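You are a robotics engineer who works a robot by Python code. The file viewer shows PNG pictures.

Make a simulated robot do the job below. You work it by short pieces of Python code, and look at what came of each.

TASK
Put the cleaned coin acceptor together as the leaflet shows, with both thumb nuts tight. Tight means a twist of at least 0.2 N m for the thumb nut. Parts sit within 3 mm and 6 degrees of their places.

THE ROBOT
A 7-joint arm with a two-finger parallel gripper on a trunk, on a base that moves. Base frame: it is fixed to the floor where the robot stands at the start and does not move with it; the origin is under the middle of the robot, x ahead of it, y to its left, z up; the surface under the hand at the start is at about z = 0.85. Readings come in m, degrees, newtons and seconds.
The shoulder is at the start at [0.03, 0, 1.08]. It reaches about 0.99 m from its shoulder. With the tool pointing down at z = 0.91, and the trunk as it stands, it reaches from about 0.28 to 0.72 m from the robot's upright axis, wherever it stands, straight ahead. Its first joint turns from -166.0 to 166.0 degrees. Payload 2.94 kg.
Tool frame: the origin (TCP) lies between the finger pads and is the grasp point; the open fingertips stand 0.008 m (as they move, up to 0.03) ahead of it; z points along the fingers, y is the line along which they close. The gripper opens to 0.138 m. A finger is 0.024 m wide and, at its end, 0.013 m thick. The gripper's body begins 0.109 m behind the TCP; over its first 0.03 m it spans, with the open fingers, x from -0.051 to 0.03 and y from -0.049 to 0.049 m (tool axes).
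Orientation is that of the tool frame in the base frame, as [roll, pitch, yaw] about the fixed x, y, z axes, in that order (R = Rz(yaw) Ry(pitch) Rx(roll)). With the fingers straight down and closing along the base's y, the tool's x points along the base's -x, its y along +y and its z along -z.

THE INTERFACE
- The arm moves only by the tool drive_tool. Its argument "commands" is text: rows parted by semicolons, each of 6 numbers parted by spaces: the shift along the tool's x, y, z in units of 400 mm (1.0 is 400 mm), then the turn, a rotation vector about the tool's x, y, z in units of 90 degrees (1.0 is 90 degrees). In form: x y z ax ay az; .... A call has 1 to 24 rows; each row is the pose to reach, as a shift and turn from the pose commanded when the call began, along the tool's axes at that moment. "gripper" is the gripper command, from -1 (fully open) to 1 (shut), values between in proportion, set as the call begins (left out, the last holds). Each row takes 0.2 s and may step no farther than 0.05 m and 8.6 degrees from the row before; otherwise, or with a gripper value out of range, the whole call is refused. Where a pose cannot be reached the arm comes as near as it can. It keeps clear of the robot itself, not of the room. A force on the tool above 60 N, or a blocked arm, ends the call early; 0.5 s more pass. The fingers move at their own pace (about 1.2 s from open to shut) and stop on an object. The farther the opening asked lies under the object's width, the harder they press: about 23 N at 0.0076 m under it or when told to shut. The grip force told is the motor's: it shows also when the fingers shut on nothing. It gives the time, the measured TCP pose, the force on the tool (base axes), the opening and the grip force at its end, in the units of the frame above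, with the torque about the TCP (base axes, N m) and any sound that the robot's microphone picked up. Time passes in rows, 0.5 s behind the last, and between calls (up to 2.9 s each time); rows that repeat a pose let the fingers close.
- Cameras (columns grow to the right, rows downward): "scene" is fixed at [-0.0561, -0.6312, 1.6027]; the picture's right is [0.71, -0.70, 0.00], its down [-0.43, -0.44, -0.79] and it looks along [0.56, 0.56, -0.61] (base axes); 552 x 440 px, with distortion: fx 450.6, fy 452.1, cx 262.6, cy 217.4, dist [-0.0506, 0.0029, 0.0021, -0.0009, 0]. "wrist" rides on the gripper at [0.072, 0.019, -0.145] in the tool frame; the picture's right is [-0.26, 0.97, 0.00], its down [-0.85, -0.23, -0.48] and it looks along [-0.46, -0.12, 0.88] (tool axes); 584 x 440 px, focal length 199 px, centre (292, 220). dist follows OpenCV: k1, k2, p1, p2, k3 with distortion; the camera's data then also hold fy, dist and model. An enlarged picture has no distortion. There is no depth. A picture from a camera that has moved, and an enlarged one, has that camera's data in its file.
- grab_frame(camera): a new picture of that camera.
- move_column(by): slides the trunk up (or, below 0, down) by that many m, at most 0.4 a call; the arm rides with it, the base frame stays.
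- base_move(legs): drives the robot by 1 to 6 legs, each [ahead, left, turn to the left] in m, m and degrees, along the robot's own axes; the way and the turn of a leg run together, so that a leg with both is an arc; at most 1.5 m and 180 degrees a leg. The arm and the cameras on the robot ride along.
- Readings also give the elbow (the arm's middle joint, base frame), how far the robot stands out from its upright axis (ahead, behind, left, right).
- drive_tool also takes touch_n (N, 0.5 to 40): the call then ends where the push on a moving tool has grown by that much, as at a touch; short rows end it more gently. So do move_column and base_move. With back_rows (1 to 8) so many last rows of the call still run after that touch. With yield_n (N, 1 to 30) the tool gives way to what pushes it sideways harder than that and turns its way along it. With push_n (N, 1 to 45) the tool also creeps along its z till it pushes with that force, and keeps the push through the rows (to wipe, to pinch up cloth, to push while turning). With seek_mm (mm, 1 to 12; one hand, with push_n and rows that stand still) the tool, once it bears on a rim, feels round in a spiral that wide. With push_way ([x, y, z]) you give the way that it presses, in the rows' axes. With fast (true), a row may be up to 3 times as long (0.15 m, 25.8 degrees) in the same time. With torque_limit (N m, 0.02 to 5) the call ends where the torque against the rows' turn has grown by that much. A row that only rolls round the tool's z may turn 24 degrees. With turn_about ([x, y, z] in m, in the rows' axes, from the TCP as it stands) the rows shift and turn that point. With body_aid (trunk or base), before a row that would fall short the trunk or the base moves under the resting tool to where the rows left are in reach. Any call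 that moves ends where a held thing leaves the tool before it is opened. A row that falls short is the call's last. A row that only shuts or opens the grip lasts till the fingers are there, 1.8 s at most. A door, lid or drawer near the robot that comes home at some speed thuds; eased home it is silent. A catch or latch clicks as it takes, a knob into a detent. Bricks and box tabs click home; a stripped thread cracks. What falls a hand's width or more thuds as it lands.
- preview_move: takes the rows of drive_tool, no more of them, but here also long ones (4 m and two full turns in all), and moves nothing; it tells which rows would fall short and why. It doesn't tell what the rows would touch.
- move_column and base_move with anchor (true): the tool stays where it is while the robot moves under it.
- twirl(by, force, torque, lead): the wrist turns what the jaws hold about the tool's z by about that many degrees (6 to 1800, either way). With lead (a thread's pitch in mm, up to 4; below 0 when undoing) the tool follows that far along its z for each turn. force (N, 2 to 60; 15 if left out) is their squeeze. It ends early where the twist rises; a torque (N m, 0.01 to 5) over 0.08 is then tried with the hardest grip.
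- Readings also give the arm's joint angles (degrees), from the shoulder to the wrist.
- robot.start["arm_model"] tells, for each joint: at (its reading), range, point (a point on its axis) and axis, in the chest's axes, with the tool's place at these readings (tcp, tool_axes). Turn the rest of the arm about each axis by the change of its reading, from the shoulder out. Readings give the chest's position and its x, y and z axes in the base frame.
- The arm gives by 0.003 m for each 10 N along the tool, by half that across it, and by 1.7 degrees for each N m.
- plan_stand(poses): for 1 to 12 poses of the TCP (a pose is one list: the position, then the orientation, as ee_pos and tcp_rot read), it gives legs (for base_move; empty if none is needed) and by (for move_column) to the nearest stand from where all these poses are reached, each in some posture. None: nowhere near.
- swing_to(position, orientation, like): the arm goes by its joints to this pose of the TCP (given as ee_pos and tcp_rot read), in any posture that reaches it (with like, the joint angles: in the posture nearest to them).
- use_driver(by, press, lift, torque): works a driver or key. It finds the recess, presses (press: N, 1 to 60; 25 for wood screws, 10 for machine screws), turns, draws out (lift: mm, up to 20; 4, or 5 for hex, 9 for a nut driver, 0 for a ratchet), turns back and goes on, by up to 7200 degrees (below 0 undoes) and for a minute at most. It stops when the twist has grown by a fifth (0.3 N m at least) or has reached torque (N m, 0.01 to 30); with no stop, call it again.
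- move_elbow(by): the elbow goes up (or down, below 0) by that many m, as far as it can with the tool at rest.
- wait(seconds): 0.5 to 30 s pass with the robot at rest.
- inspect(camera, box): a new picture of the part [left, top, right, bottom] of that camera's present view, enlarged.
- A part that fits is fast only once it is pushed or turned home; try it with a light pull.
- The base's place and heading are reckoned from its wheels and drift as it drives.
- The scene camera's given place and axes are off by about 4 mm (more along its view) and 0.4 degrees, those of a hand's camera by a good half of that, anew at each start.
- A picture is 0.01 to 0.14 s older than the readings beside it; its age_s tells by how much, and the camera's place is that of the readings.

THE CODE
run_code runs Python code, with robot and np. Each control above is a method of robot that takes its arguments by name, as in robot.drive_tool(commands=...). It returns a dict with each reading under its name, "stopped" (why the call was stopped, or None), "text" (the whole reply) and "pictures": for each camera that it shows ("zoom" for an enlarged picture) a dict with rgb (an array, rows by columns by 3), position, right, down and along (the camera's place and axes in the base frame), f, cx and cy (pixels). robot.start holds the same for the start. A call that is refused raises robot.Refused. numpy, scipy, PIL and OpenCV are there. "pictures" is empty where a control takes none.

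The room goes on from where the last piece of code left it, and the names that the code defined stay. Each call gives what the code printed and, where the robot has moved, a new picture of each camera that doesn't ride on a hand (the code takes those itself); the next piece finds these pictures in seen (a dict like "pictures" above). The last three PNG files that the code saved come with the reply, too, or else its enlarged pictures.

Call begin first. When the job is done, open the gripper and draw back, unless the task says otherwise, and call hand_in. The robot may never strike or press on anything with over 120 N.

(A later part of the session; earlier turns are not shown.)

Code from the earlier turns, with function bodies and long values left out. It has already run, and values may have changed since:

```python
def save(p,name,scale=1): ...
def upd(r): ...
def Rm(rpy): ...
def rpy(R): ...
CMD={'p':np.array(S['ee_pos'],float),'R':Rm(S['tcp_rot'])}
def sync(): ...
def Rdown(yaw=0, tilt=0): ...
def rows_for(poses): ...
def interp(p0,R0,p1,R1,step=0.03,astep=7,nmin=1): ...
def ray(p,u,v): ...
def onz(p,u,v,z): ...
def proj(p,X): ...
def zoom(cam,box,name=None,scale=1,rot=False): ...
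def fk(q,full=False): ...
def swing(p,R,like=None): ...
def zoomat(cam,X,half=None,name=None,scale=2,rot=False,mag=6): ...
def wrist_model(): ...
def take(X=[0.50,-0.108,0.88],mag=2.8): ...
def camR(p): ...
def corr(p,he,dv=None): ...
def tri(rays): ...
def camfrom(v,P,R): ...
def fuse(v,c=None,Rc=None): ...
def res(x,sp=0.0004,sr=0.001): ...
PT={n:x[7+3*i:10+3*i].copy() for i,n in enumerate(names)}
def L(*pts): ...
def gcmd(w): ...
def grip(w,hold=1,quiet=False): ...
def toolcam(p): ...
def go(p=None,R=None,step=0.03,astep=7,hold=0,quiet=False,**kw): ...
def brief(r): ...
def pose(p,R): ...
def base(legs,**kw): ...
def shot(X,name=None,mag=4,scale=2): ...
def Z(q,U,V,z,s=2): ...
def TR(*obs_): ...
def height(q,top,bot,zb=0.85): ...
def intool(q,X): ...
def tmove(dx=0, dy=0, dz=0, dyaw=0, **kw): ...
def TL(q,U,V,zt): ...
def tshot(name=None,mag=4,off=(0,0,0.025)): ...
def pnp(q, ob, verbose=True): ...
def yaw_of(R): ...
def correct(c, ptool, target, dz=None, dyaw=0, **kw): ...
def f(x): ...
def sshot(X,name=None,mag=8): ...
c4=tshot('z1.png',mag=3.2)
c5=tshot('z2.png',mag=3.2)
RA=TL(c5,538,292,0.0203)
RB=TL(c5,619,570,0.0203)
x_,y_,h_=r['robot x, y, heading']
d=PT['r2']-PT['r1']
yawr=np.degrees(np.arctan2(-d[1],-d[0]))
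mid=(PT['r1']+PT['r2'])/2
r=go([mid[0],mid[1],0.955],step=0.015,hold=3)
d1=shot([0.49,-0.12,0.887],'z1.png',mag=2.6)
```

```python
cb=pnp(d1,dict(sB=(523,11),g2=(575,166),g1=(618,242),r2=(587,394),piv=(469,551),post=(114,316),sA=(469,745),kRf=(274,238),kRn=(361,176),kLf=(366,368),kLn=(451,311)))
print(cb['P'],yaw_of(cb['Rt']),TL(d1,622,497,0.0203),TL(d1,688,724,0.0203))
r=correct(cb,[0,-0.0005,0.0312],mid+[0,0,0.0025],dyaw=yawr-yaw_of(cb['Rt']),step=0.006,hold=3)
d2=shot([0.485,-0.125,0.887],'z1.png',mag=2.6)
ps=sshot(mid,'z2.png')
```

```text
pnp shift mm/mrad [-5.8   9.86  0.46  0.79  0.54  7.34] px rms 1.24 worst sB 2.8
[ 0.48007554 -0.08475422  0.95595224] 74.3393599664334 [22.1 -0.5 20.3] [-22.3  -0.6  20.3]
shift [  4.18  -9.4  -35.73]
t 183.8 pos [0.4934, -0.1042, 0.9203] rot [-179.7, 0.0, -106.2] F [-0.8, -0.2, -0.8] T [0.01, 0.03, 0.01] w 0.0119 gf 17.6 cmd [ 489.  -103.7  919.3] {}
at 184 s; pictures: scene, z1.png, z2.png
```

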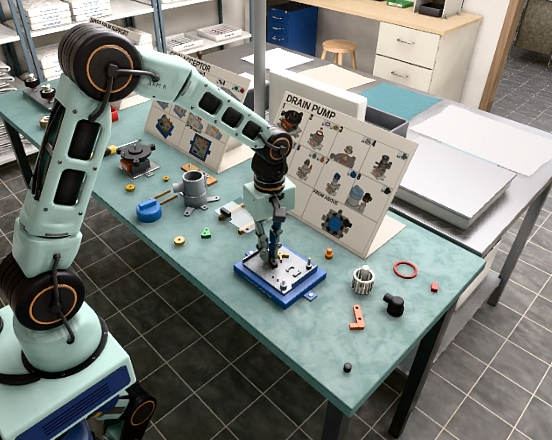

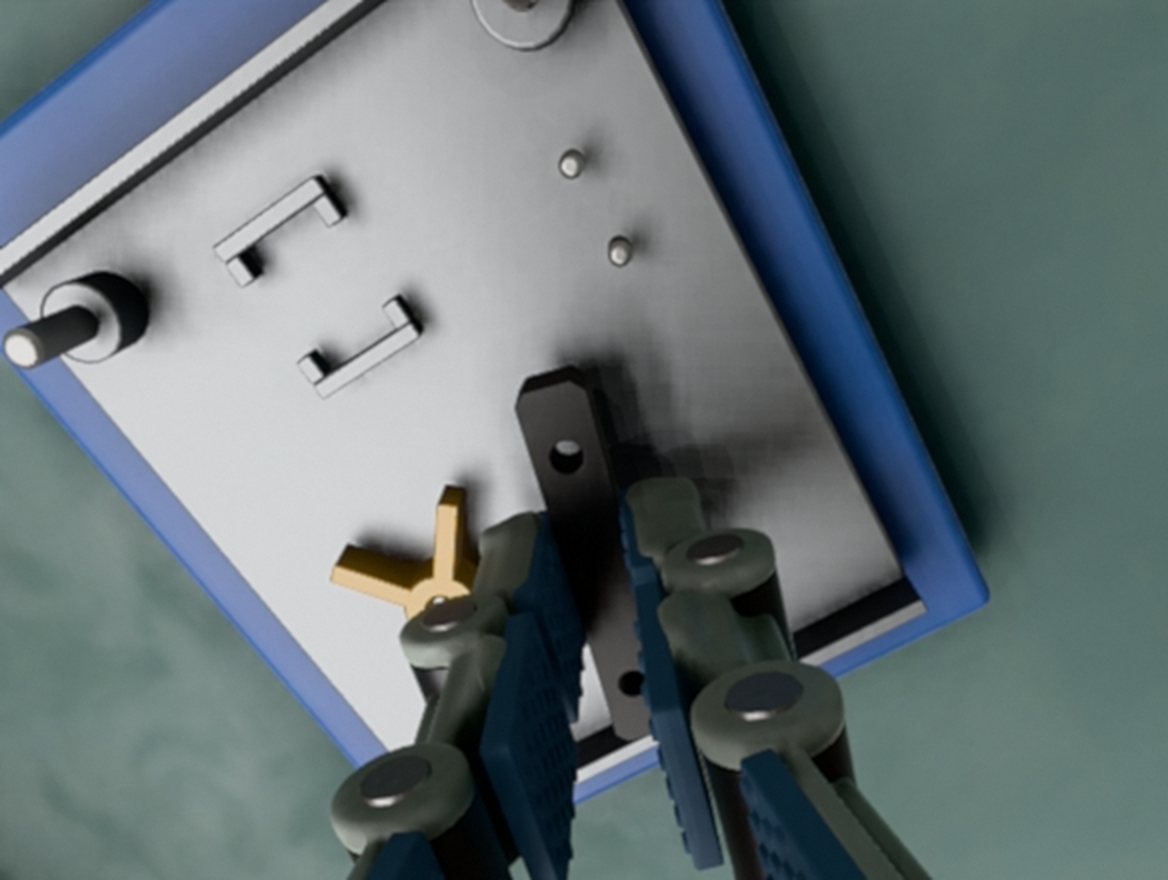

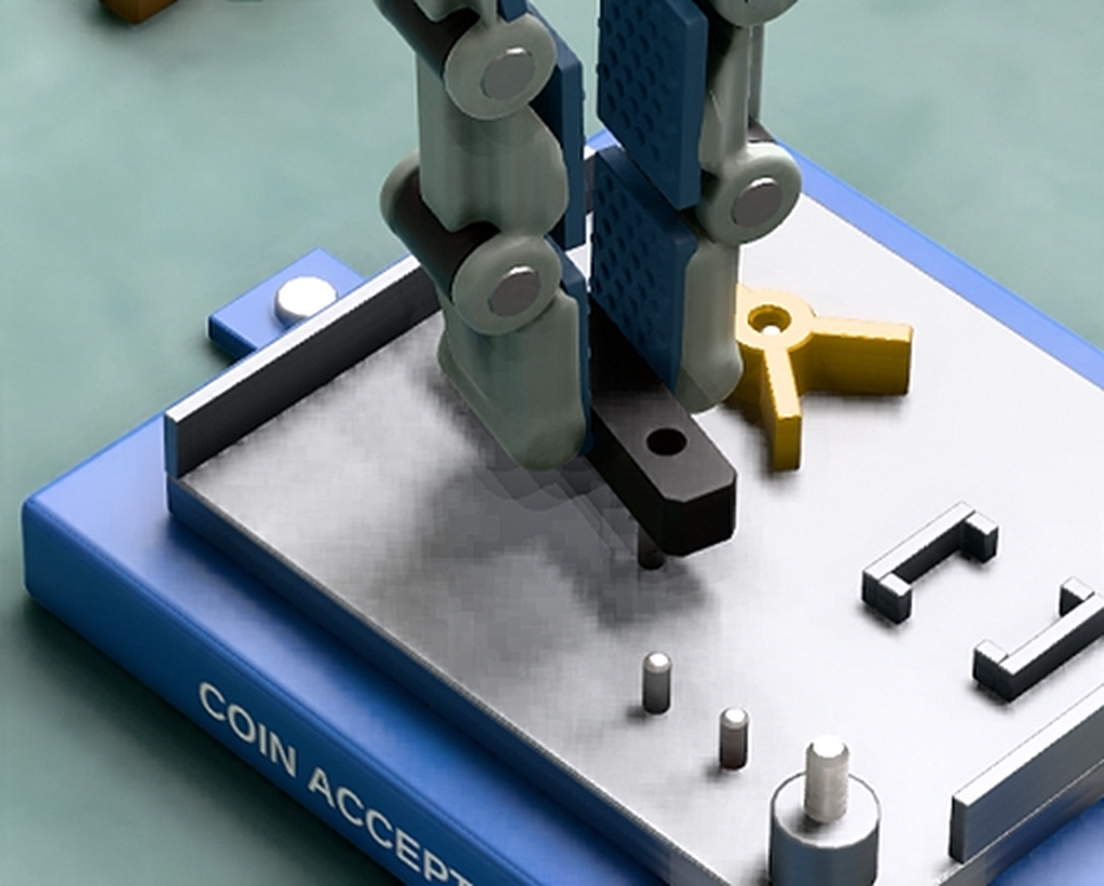

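```python
cb=pnp(d2,dict(g2=(570,166),g1=(619,255),post=(21,349),kRf=(213,251),kRn=(317,176),kLf=(323,398),kLn=(421,334),piv=(438,602)))
def holes(cb,lst):
    for pt,t in lst: print(t,((cb['P']+cb['Rt']@np.array(pt)-PT[t])*1000).round(2))
    print('yaw',yaw_of(cb['Rt']))
RAIL=[([0.022,-0.0005,0.0312],'r2'),([-0.0221,-0.0005,0.0312],'r1')]
holes(cb,RAIL)
print(TR((ps,666,441),(cb,566,457)),PT['r2']*1000)
```

```text
pnp shift mm/mrad [-5.14 10.32 -0.66 -0.03  0.55  6.85] px rms 1.37 worst kRf 3.8
r2 [2.29 0.07 1.54]
r1 [2.2  0.26 1.35]
yaw 74.21197287265548
(array([ 481. , -115.6,  900. ]), array([0.02, 0.02])) [ 478.78466203 -115.43111087  886.4458469 ]
at 184 s; pictures: none, as the robot has not moved
```

```python
r=go(CMD['p']+[-0.0022,-0.0001,0],hold=3)
d3=shot([0.485,-0.125,0.887],'z1.png',mag=2.6)
ps=sshot(mid,'z2.png')
```

```text
t 184.7 pos [0.4896, -0.1041, 0.9194] rot [-179.7, 0.0, -106.2] F [0.0, 0.3, 1.0] T [0.02, 0.01, 0.02] w 0.0119 gf 17.4 cmd [ 486.8 -103.8  919.3] {}
at 185 s; pictures: scene, z1.png, z2.png
```

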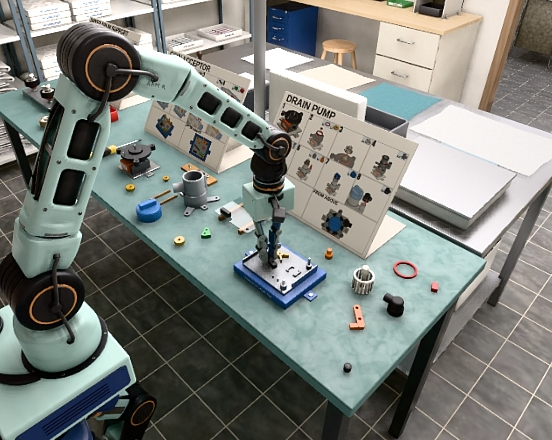

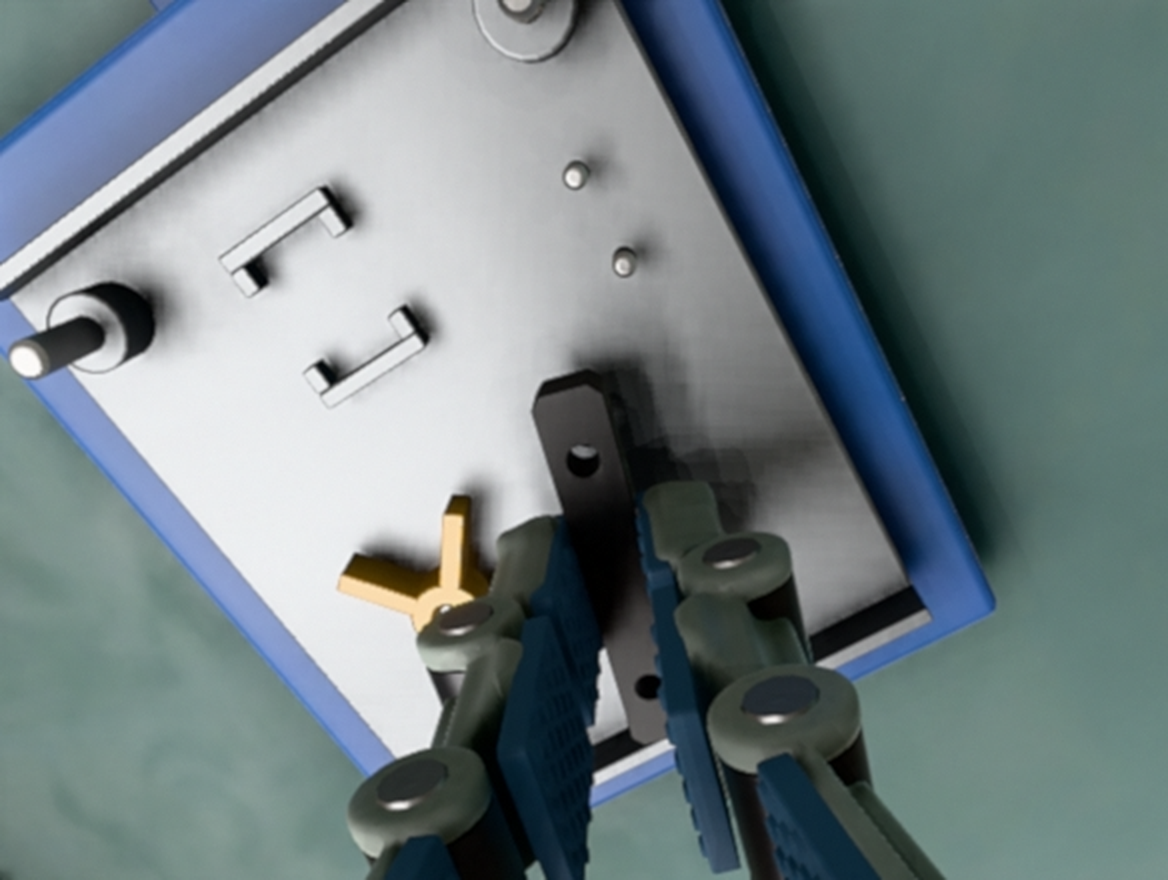

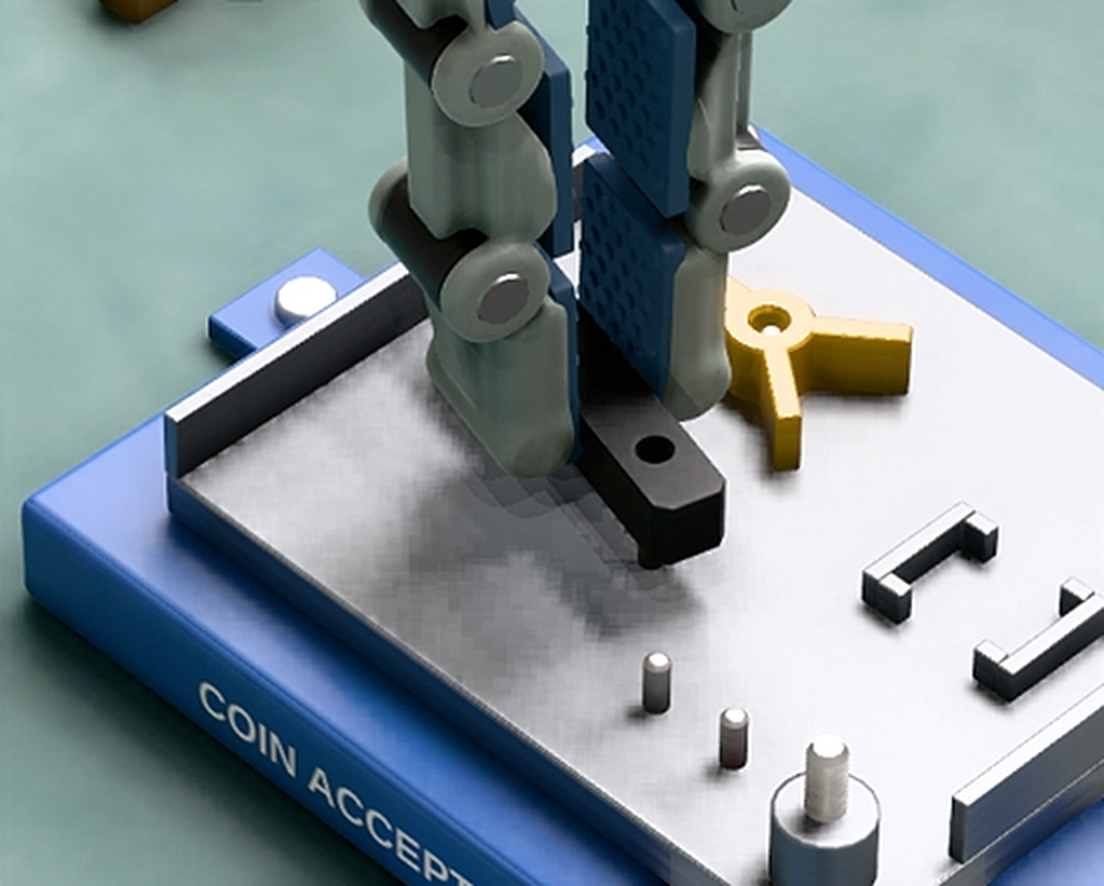

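```python
cb=pnp(d3,dict(g2=(575,177),g1=(623,266),post=(27,361),kRf=(219,262),kRn=(323,186),kLf=(329,408),kLn=(427,344)))
holes(cb,RAIL); X,_=TR((ps,654,449),(cb,583,461)); print(X,PT['r2']*1000)
err=(cb['P']+cb['Rt']@np.array([0,-0.0005,0.0312])-mid)[:2]
if np.linalg.norm(err)<0.0007:
    z0=CMD['p'][2]
    r=go(CMD['p']+[-err[0],-err[1],-0.001],quiet=True)
    r=go(CMD['p']+[0,0,-0.013],step=0.0008,touch_n=3)
    print('went down',z0-CMD['p'][2])
    d4=shot([0.485,-0.125,0.887],'z1.png',mag=2.6)
    ps=sshot(mid,'z2.png')
```

```text
pnp shift mm/mrad [-4.37  9.66 -0.53  0.06  0.5   4.58] px rms 1.46 worst kRf 3.7
r2 [0.29 0.14 1.38]
r1 [0.32 0.29 1.19]
yaw 74.05740565767069
[ 479.  -115.3  899.6] [ 478.78466203 -115.43111087  886.4458469 ]
STOPPED: stopped in row 17: the force on the tool changed by as much as was asked; the commanded pose now lies on the row's line, as far along as the tool got
t 188.9 pos [0.4907, -0.1029, 0.909] rot [-179.7, 0.0, -106.2] F [1.5, -0.9, 0.3] T [-0.01, -0.04, -0.03] w 0.0119 gf 16.8 cmd [ 486.5 -104.   909. ] {}
went down 0.010273790299298091
at 189 s; pictures: scene, z1.png, z2.png
```

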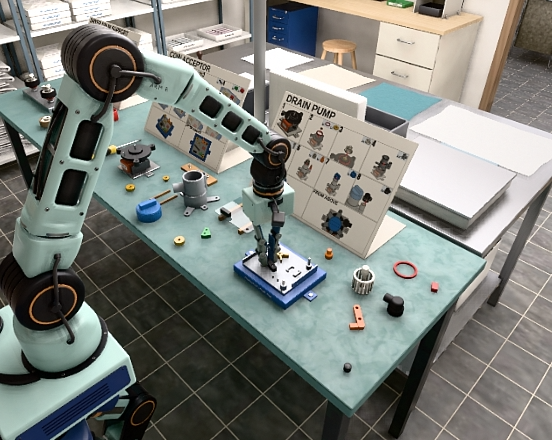

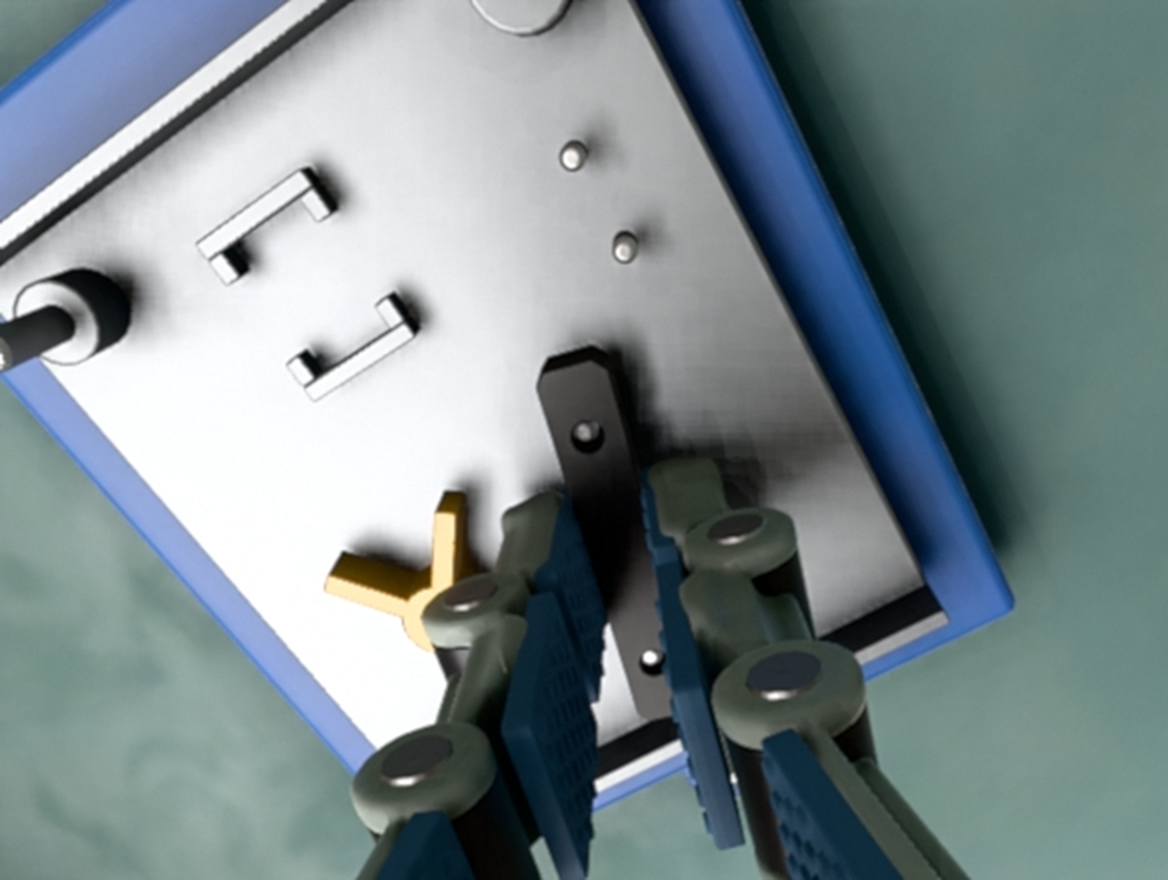

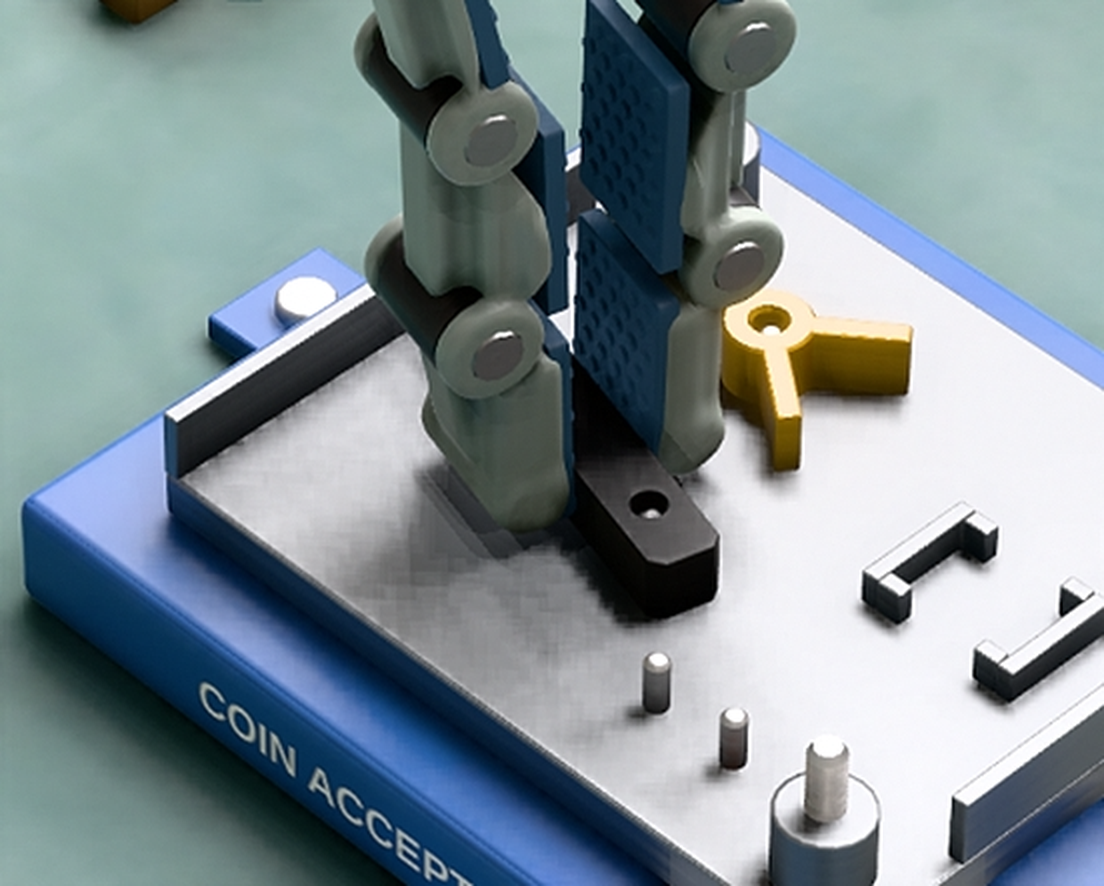

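```python
grip(0.0155,hold=2)
go(CMD['p']+[0,0,0.02],step=0.004,quiet=True)
go(CMD['p']+[0,0,0.06],step=0.015,quiet=True)
OFF=CMD['p'][:2]*0+[0.004,-0.0095]   # readings minus body frame at this stand
r=go([0.47,0.09,0.99],Rdown(0),hold=3,gripper=gcmd(0.05))
e1=shot([0.47,0.105,0.858],'z1.png',mag=4)
ps=sshot([0.49,-0.11,0.88],'z2.png',mag=6)
```

```text
t 189.7 pos [0.4906, -0.1029, 0.9089] rot [-179.7, 0.0, -106.2] F [1.0, -0.1, -0.3] T [0.0, 0.0, 0.0] w 0.0153 gf 0.0 cmd [ 486.5 -104.   909. ] {}
t 195.5 pos [0.4731, 0.0916, 0.9897] rot [-179.7, -0.1, 179.9] F [0.0, 0.1, 0.0] T [-0.02, 0.04, 0.02] w 0.0503 gf 0.1 cmd [470.  90. 990.] {}
at 196 s; pictures: scene, z1.png, z2.png
```

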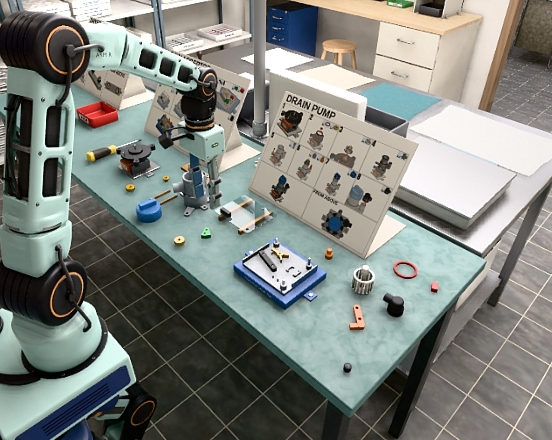

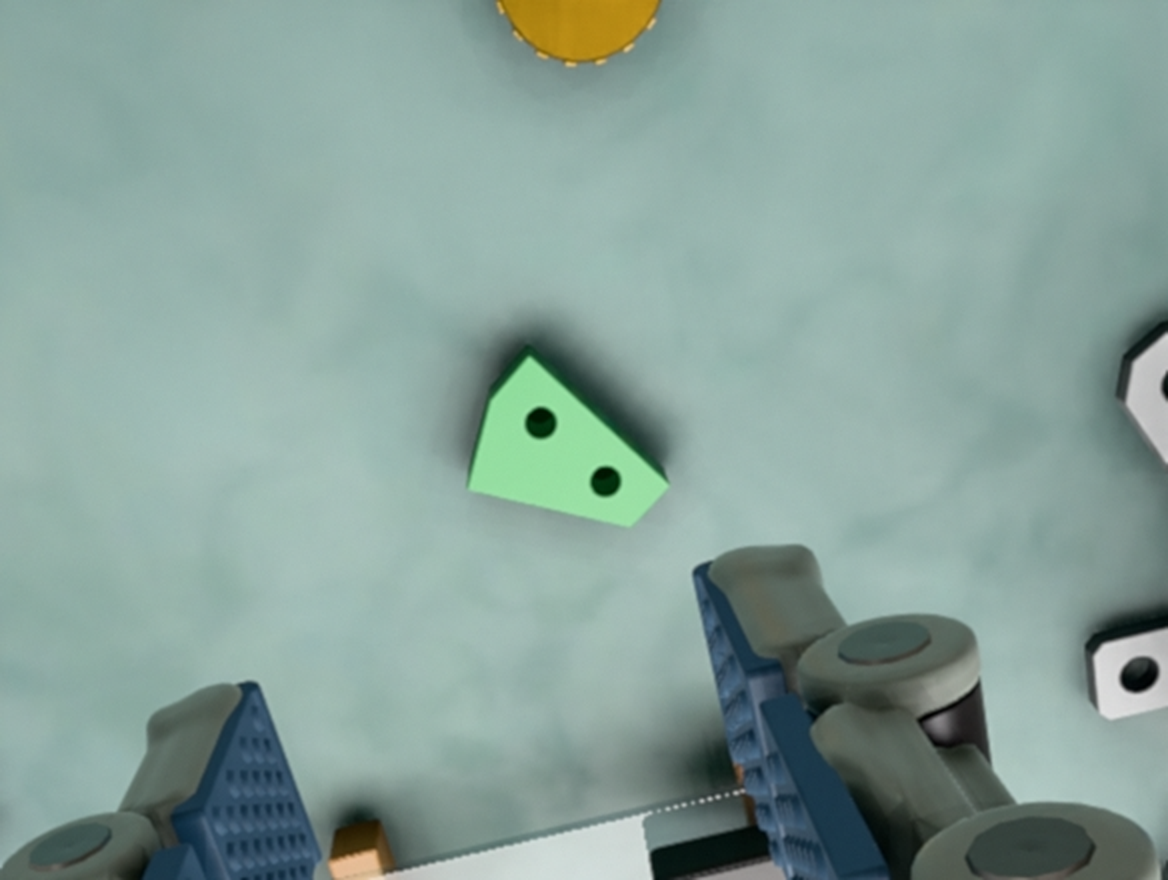

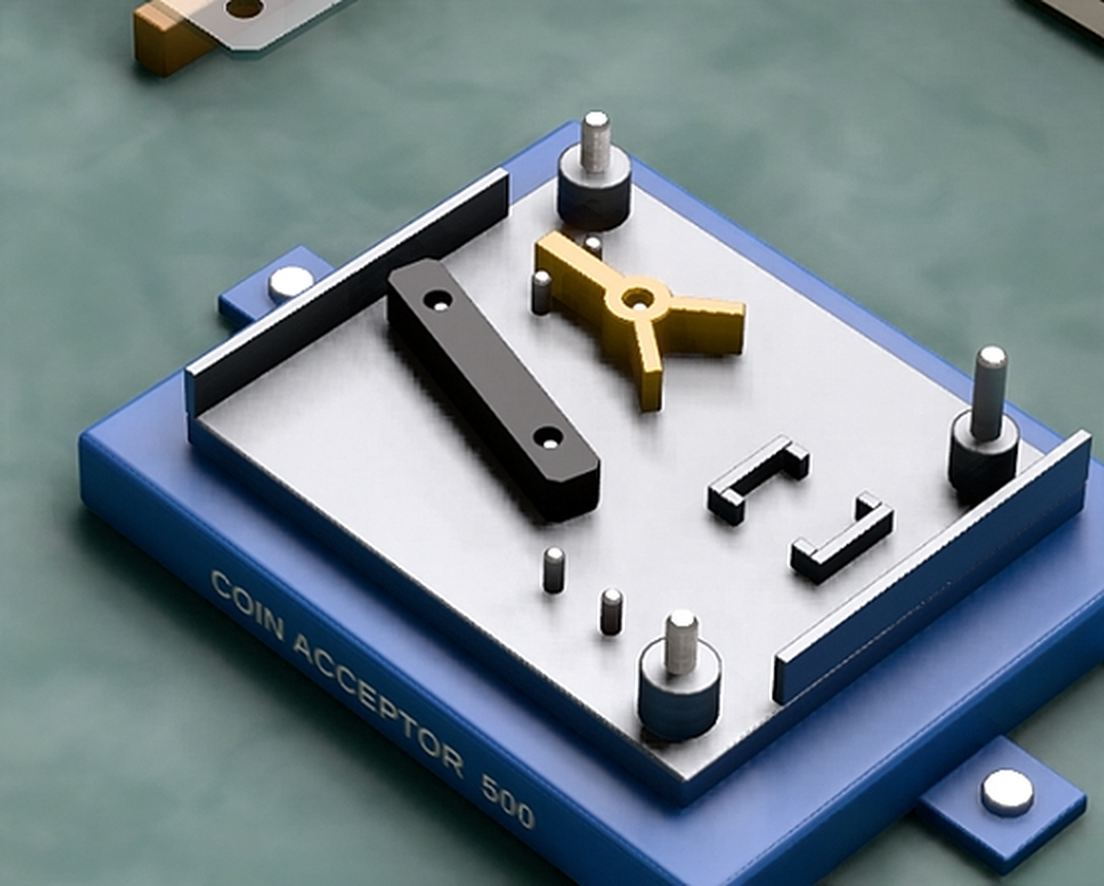

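```python
G2=Z(e1,541,423,0.861);G1=Z(e1,605,481,0.861);AP=Z(e1,469,489,0.861);B1=Z(e1,669,486,0.861);B2=Z(e1,529,355,0.861)
u=(G2-G1);print(np.linalg.norm(u)); u=(B2-B1)/np.linalg.norm(B2-B1); lft=np.array([-u[1],u[0],0]); m=(G1+G2)/2
for X in (G1,G2,AP,B1,B2): print(((X-m)@u*1000).round(1),((X-m)@lft*1000).round(1))
yawg=np.degrees(np.arctan2(-u[1],-u[0])); c=m+0.0053*u+0.0048*lft; print(yawg,c)
grip(0.036,quiet=True)
go([c[0]-0.002,c[1],0.96],Rdown(yawg),step=0.015,quiet=True)
r=go([c[0]-0.002,c[1],0.905],step=0.01,hold=3)
e2=tshot('z1.png',mag=4,off=(0,0,0.035))
```

```text
0.014903888303980345
-7.5 -0.1
7.5 0.1
9.1 16.6
-16.3 -6.8
16.5 -6.8
32.92993442925363 [0.46825235 0.09725615 0.861     ]
t 199.5 pos [0.4682, 0.0987, 0.903] rot [-179.7, -0.1, -147.1] F [-0.1, 0.1, -0.1] T [0.01, 0.02, -0.01] w 0.0362 gf 0.0 cmd [466.3  97.3 905. ] {}
at 200 s; pictures: scene, z1.png
```

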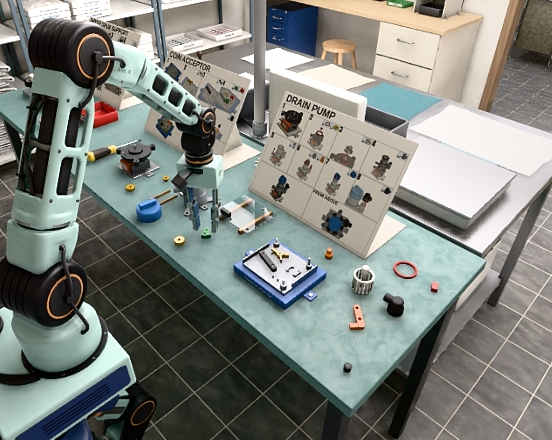

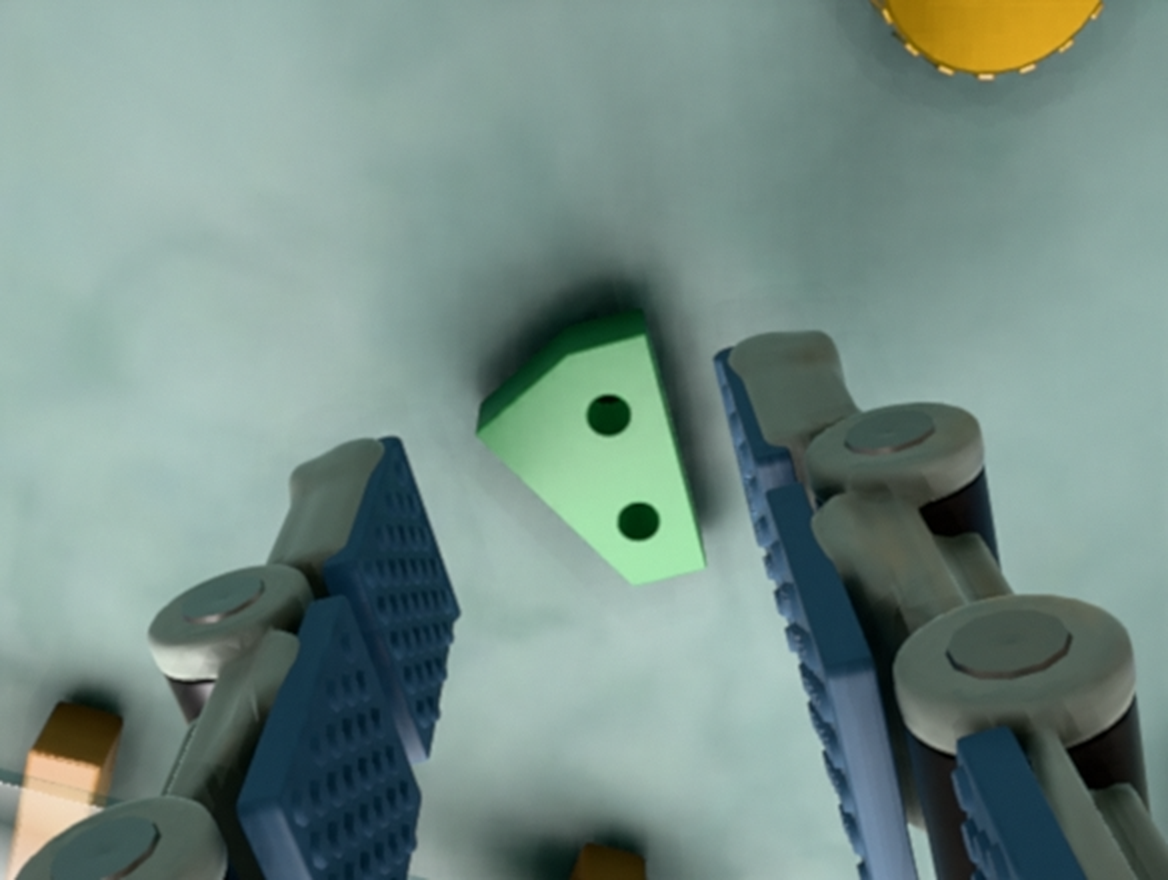

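```python
CMD['p']=CMD['p']+[0.0028,0.0006,0]   # bookkeeping offset seen in the readings
zt=e2['P'][2]-0.861
T_={k:TL(e2,*uv,zt) for k,uv in dict(g2=(608,415),g1=(638,521),ap=(477,434),b2=(646,334),b1=(706,567)).items()}; print(T_)
dd=T_['b2']-T_['b1']; ang=np.degrees(np.arctan2(dd[1],dd[0])); print(ang)
mx=(T_['g1'][0]+T_['g2'][0])/2+5.3; my=(T_['ap'][1]+(T_['b1'][1]+T_['b2'][1])/2)/2+0.5; print(mx,my)
tmove(mx/1000,my/1000,0,dyaw=-ang,quiet=True)
r=go([CMD['p'][0],CMD['p'][1],0.882],step=0.003,hold=3,touch_n=3)
e3=tshot('z1.png',mag=4)
```

```text
{'g2': array([ 2.3,  3.7, 43.2]), 'g1': array([-12.7,   3.8,  43.2]), 'ap': array([  4.1, -12.7,  43.2]), 'b2': array([11.1, 10.8, 43.2]), 'b1': array([-21.4,  10.8,  43.2])}
0.0
0.10000000000000053 -0.4499999999999993
t 202.3 pos [0.4691, 0.0967, 0.8813] rot [-179.7, 0.0, -147.1] F [-0.1, -0.1, 0.1] T [-0.02, -0.01, 0.03] w 0.0362 gf 0.0 cmd [469.2  97.4 882. ] {}
at 202 s; pictures: scene, z1.png
```

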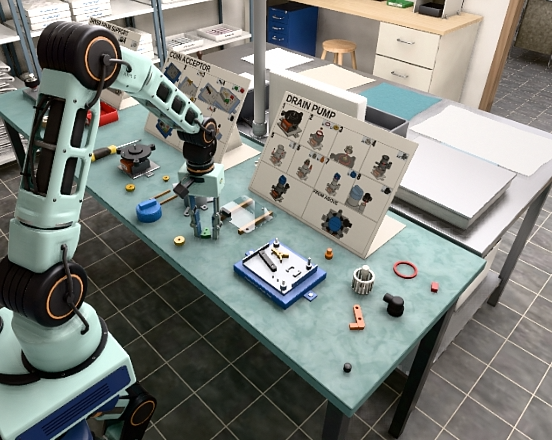

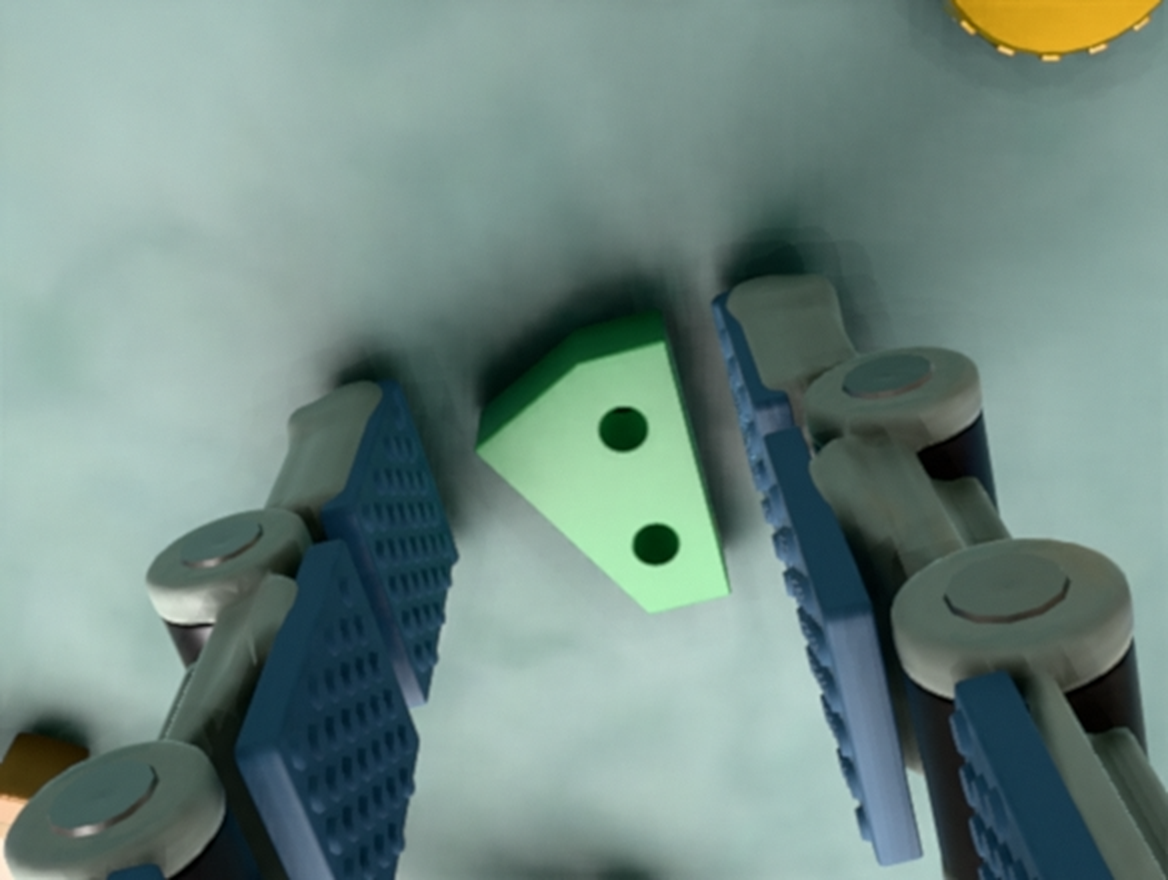

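```python
r=grip(0.016,hold=2)
e4=tshot(None,mag=4); print(e4['P'])
go(CMD['p']+[0,0,0.07],step=0.01,hold=1)
e5=tshot('z1.png',mag=4)
gm=(PT['g1']+PT['g2'])/2
OFF=np.array([0.005,-0.0098,0])
tgt=gm+OFF+[0.0045,-0.0053,0]
go([0.465,-0.05,0.97],Rdown(70),step=0.02,quiet=True)
r=go([tgt[0],tgt[1],0.955],Rdown(89.7),step=0.015,hold=3)
e6=shot([0.485,-0.14,0.887],'z2.png',mag=2.6)
```

```text
t 203.5 pos [0.4691, 0.0967, 0.8813] rot [-179.7, 0.0, -147.1] F [-0.3, -0.3, -0.7] T [-0.01, 0.01, 0.01] w 0.0238 gf 22.8 cmd [469.2  97.4 882. ] {}
[0.46938173 0.09721582 0.88169651]
t 205.3 pos [0.4664, 0.096, 0.9528] rot [-179.7, 0.0, -147.1] F [-0.9, 0.0, 0.4] T [-0.01, 0.0, -0.02] w 0.0238 gf 22.3 cmd [469.2  97.4 952. ] {}
t 209.5 pos [0.4673, -0.1596, 0.9563] rot [-179.9, -0.2, -90.6] F [0.3, 0.6, 0.0] T [-0.01, -0.05, 0.0] w 0.0238 gf 23.2 cmd [ 468.4 -158.8  955. ] {}
at 210 s; pictures: scene, z1.png, z2.png
```

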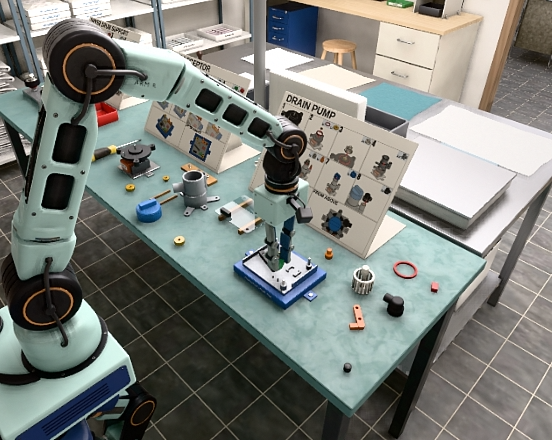

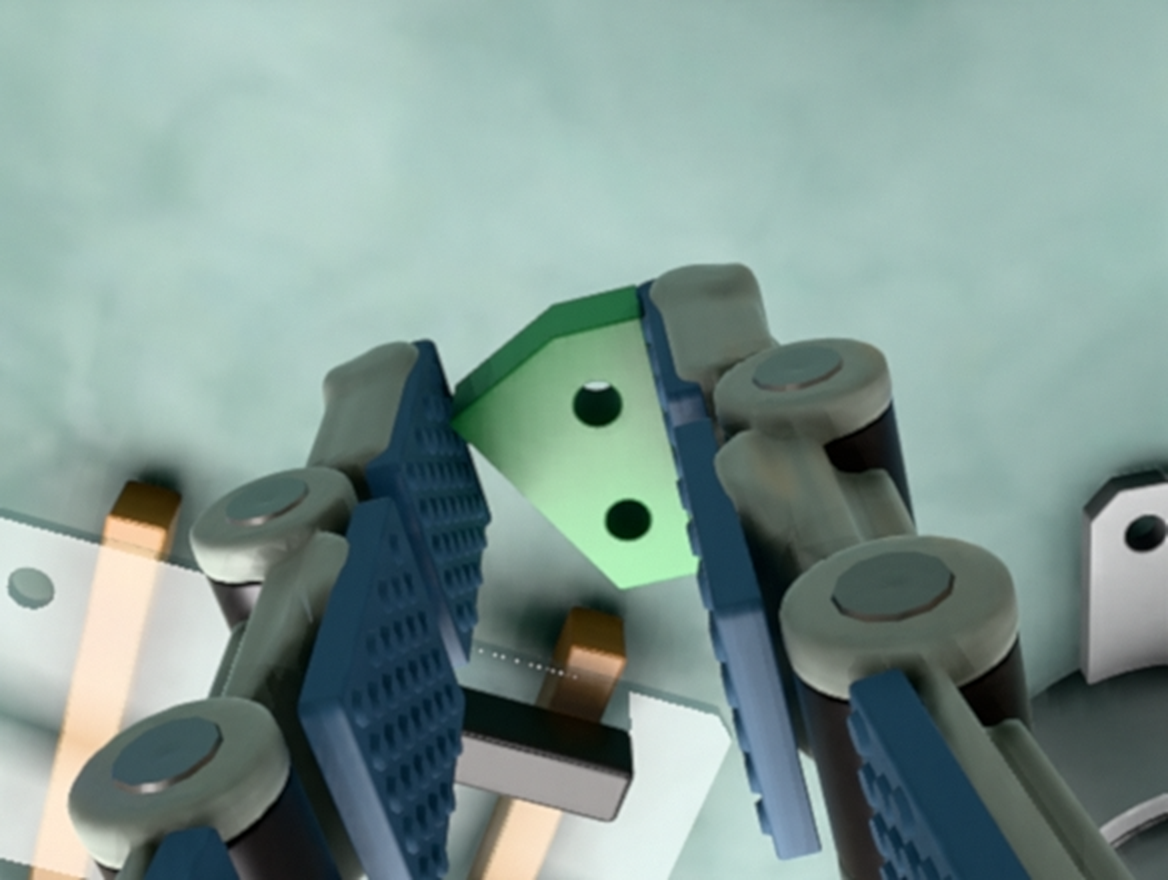

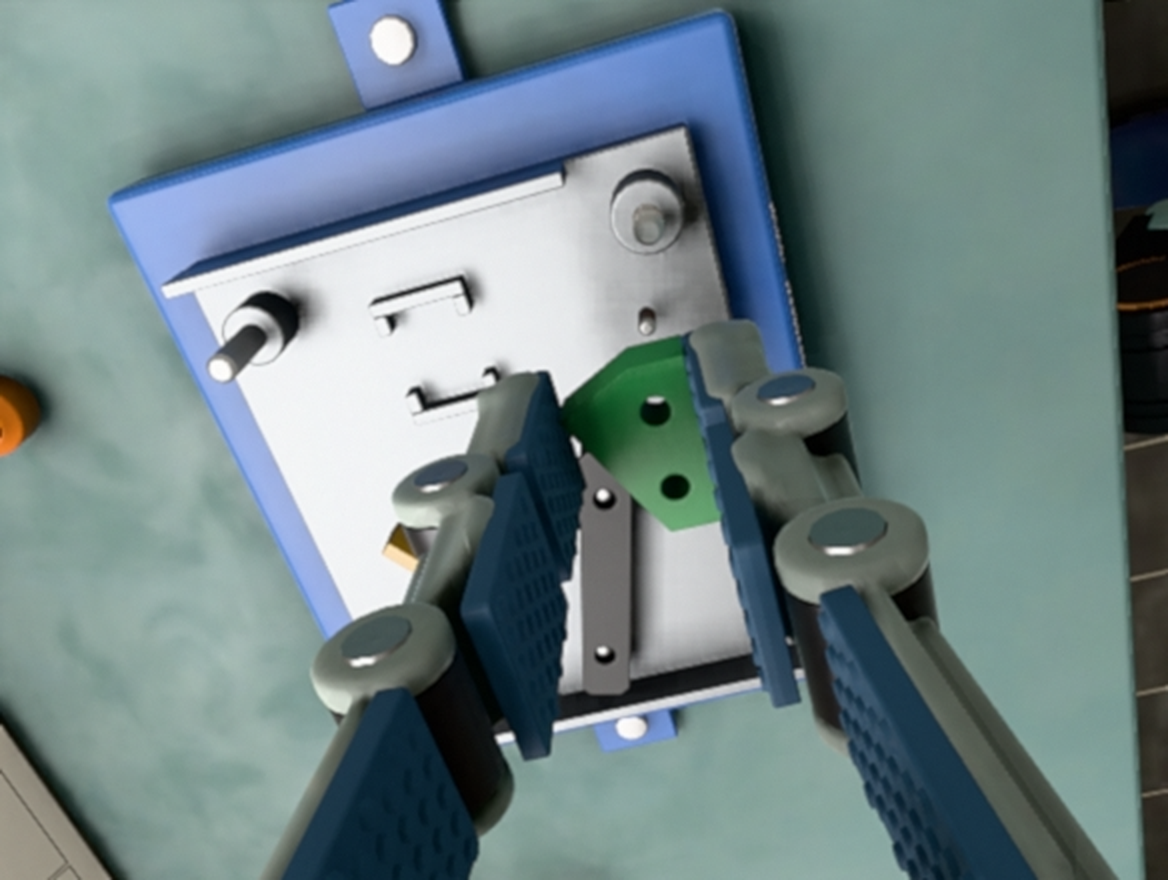

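```python
W2=TL(e5,597,404,0.0207);W1=TL(e5,628,520,0.0207); print(W2,W1,TL(e6,655,411,0.0207),TL(e6,675,487,0.0207))
cb=pnp(e6,dict(bR=(392,41),sB=(648,231),post=(221,368),g2=(647,327),r2=(603,495),r1=(604,652),cB=(686,126),bL=(631,728)))
GR=[([W2[0]/1000,W2[1]/1000,0.0317],'g2'),([W1[0]/1000,W1[1]/1000,0.0317],'g1')]
holes(cb,GR)
dd=cb['Rt']@(W2-W1); dy=-90-np.degrees(np.arctan2(dd[1],dd[0])); print(dy)
pm=np.mean([g[0] for g in GR],0)
r=correct(cb,pm,gm+[0,0,0.0025],dyaw=dy,step=0.006,hold=3)
e7=shot([0.485,-0.155,0.887],'z1.png',mag=2.6)
ps=sshot(gm,'z2.png')
```

```text
[ 1.9  4.3 20.7] [-13.2   4.1  20.7] [ 2.1  4.3 20.7] [-13.1   4.1  20.7]
pnp shift mm/mrad [-5.2   9.91 -1.68 -1.77  0.5   4.43] px rms 1.35 worst cB 3.4
g2 [-0.7  -0.22 35.62]
g1 [-0.43 -0.09 35.56]
yaw 89.7511446782366
1.0077006940487223
shift [  0.66   0.23 -33.09]
t 211.4 pos [0.468, -0.1589, 0.9213] rot [-180.0, -0.2, -89.6] F [-0.5, 0.5, -0.6] T [-0.03, 0.03, 0.04] w 0.0238 gf 22.2 cmd [ 469.  -158.6  921.9] {}
at 211 s; pictures: scene, z1.png, z2.png
```

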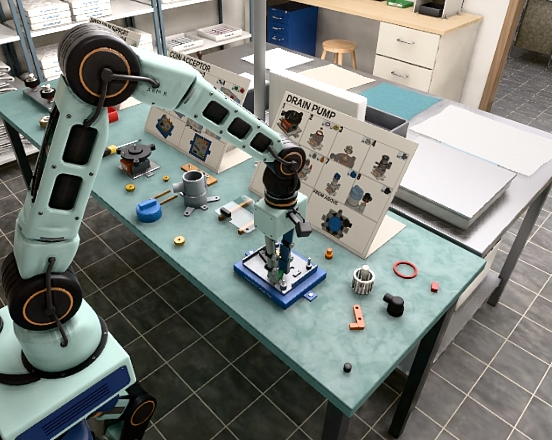

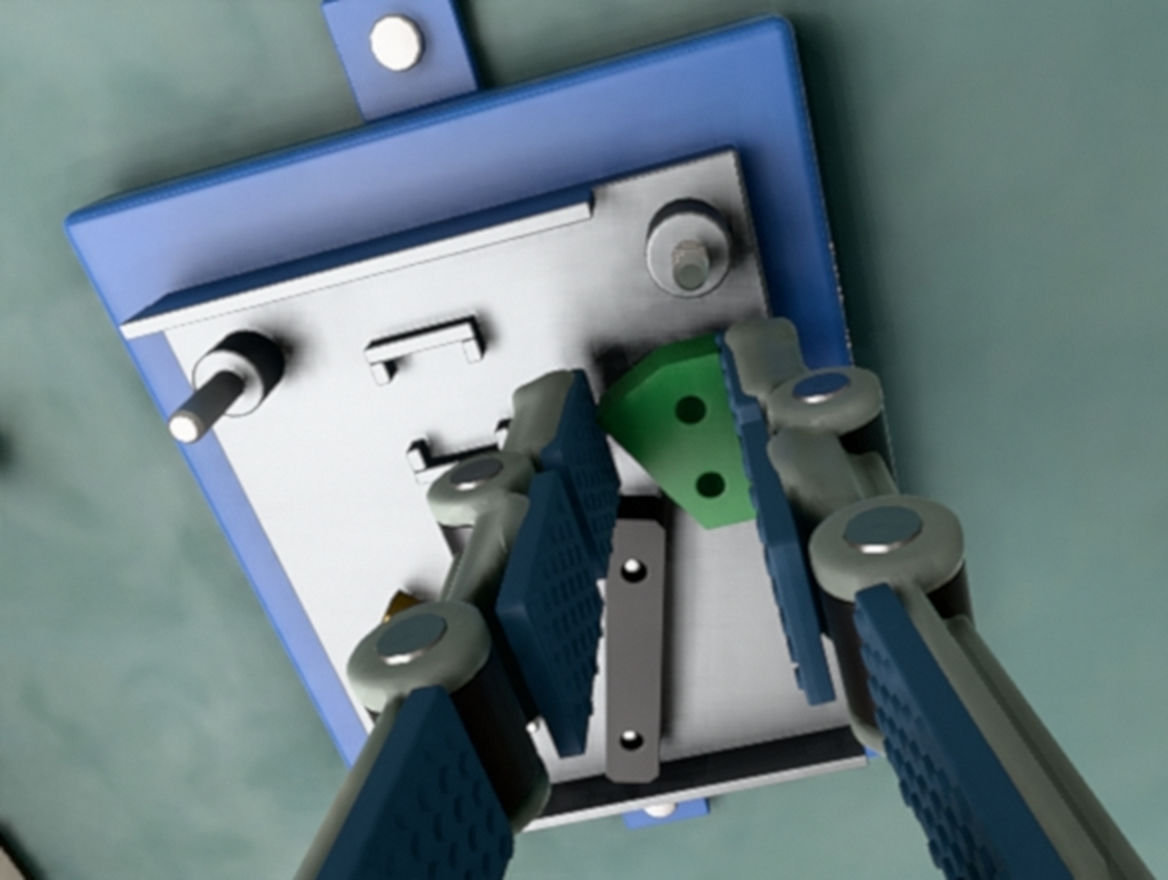

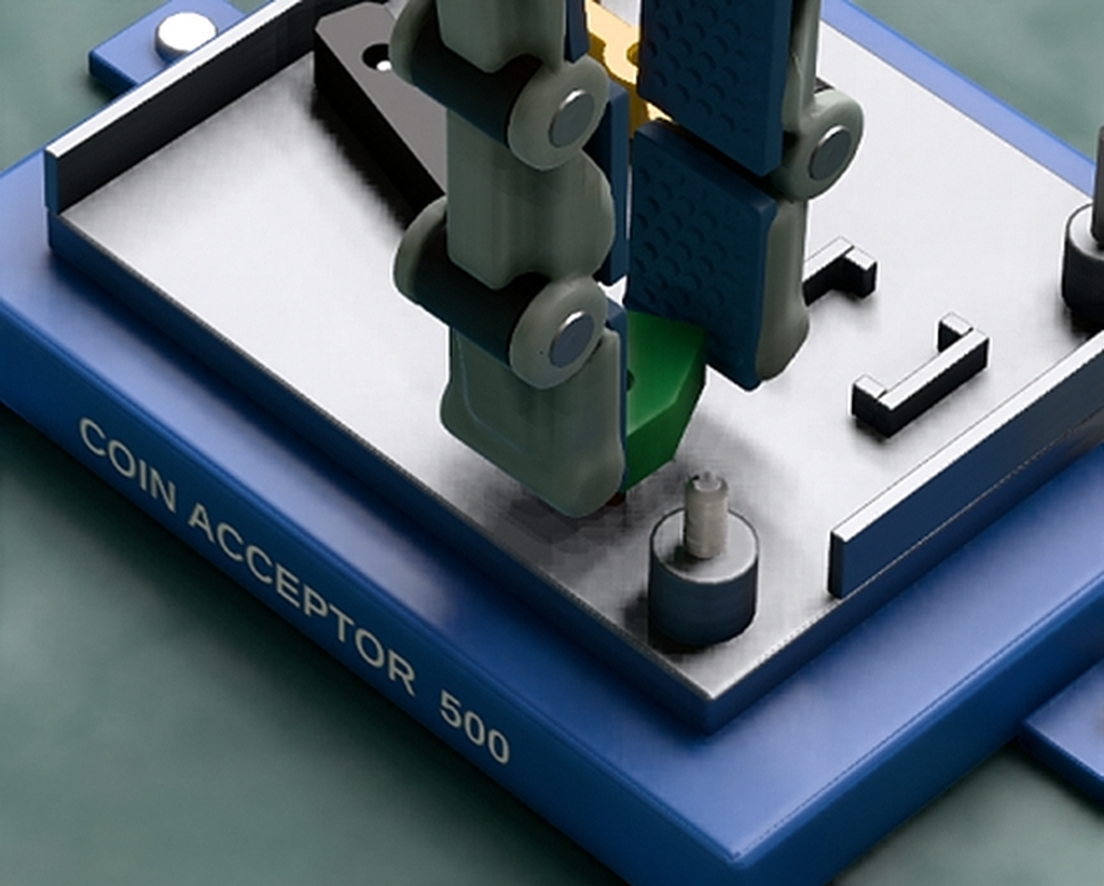

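```python
cb=pnp(e7,dict(bR=(397,43),sB=(691,275),post=(183,427),r2=(632,565),r1=(631,736),bossB=(688,254)))
holes(cb,GR)
err=(cb['P']+cb['Rt']@pm-gm)[:2]
if np.linalg.norm(err)<0.001:
    z0=CMD['p'][2]
    r=go(CMD['p']+[-err[0],-err[1],-0.0005],quiet=True,hold=1)
    r=go(CMD['p']+[0,0,-0.0145],step=0.0008,touch_n=3)
    print('went down',z0-CMD['p'][2])
    e8=shot([0.485,-0.155,0.887],'z1.png',mag=2.6)
    ps=sshot(gm,'z2.png')
```

```text
pnp shift mm/mrad [-5.25  9.97 -0.81 -2.27 -0.43  3.33] px rms 1.0 worst r1 1.9
g2 [-0.47  0.23  2.39]
g1 [-0.45  0.37  2.32]
yaw 90.69191655678276
STOPPED: stopped in row 18: the force on the tool changed by as much as was asked; the commanded pose now lies on the row's line, as far along as the tool got
t 216.0 pos [0.4685, -0.1599, 0.9107] rot [-179.9, -0.2, -89.6] F [0.3, 0.3, 0.5] T [-0.02, -0.01, 0.02] w 0.0238 gf 22.7 cmd [ 469.5 -158.9  910.7] {}
went down 0.01120905922276838
at 216 s; pictures: scene, z1.png, z2.png
```

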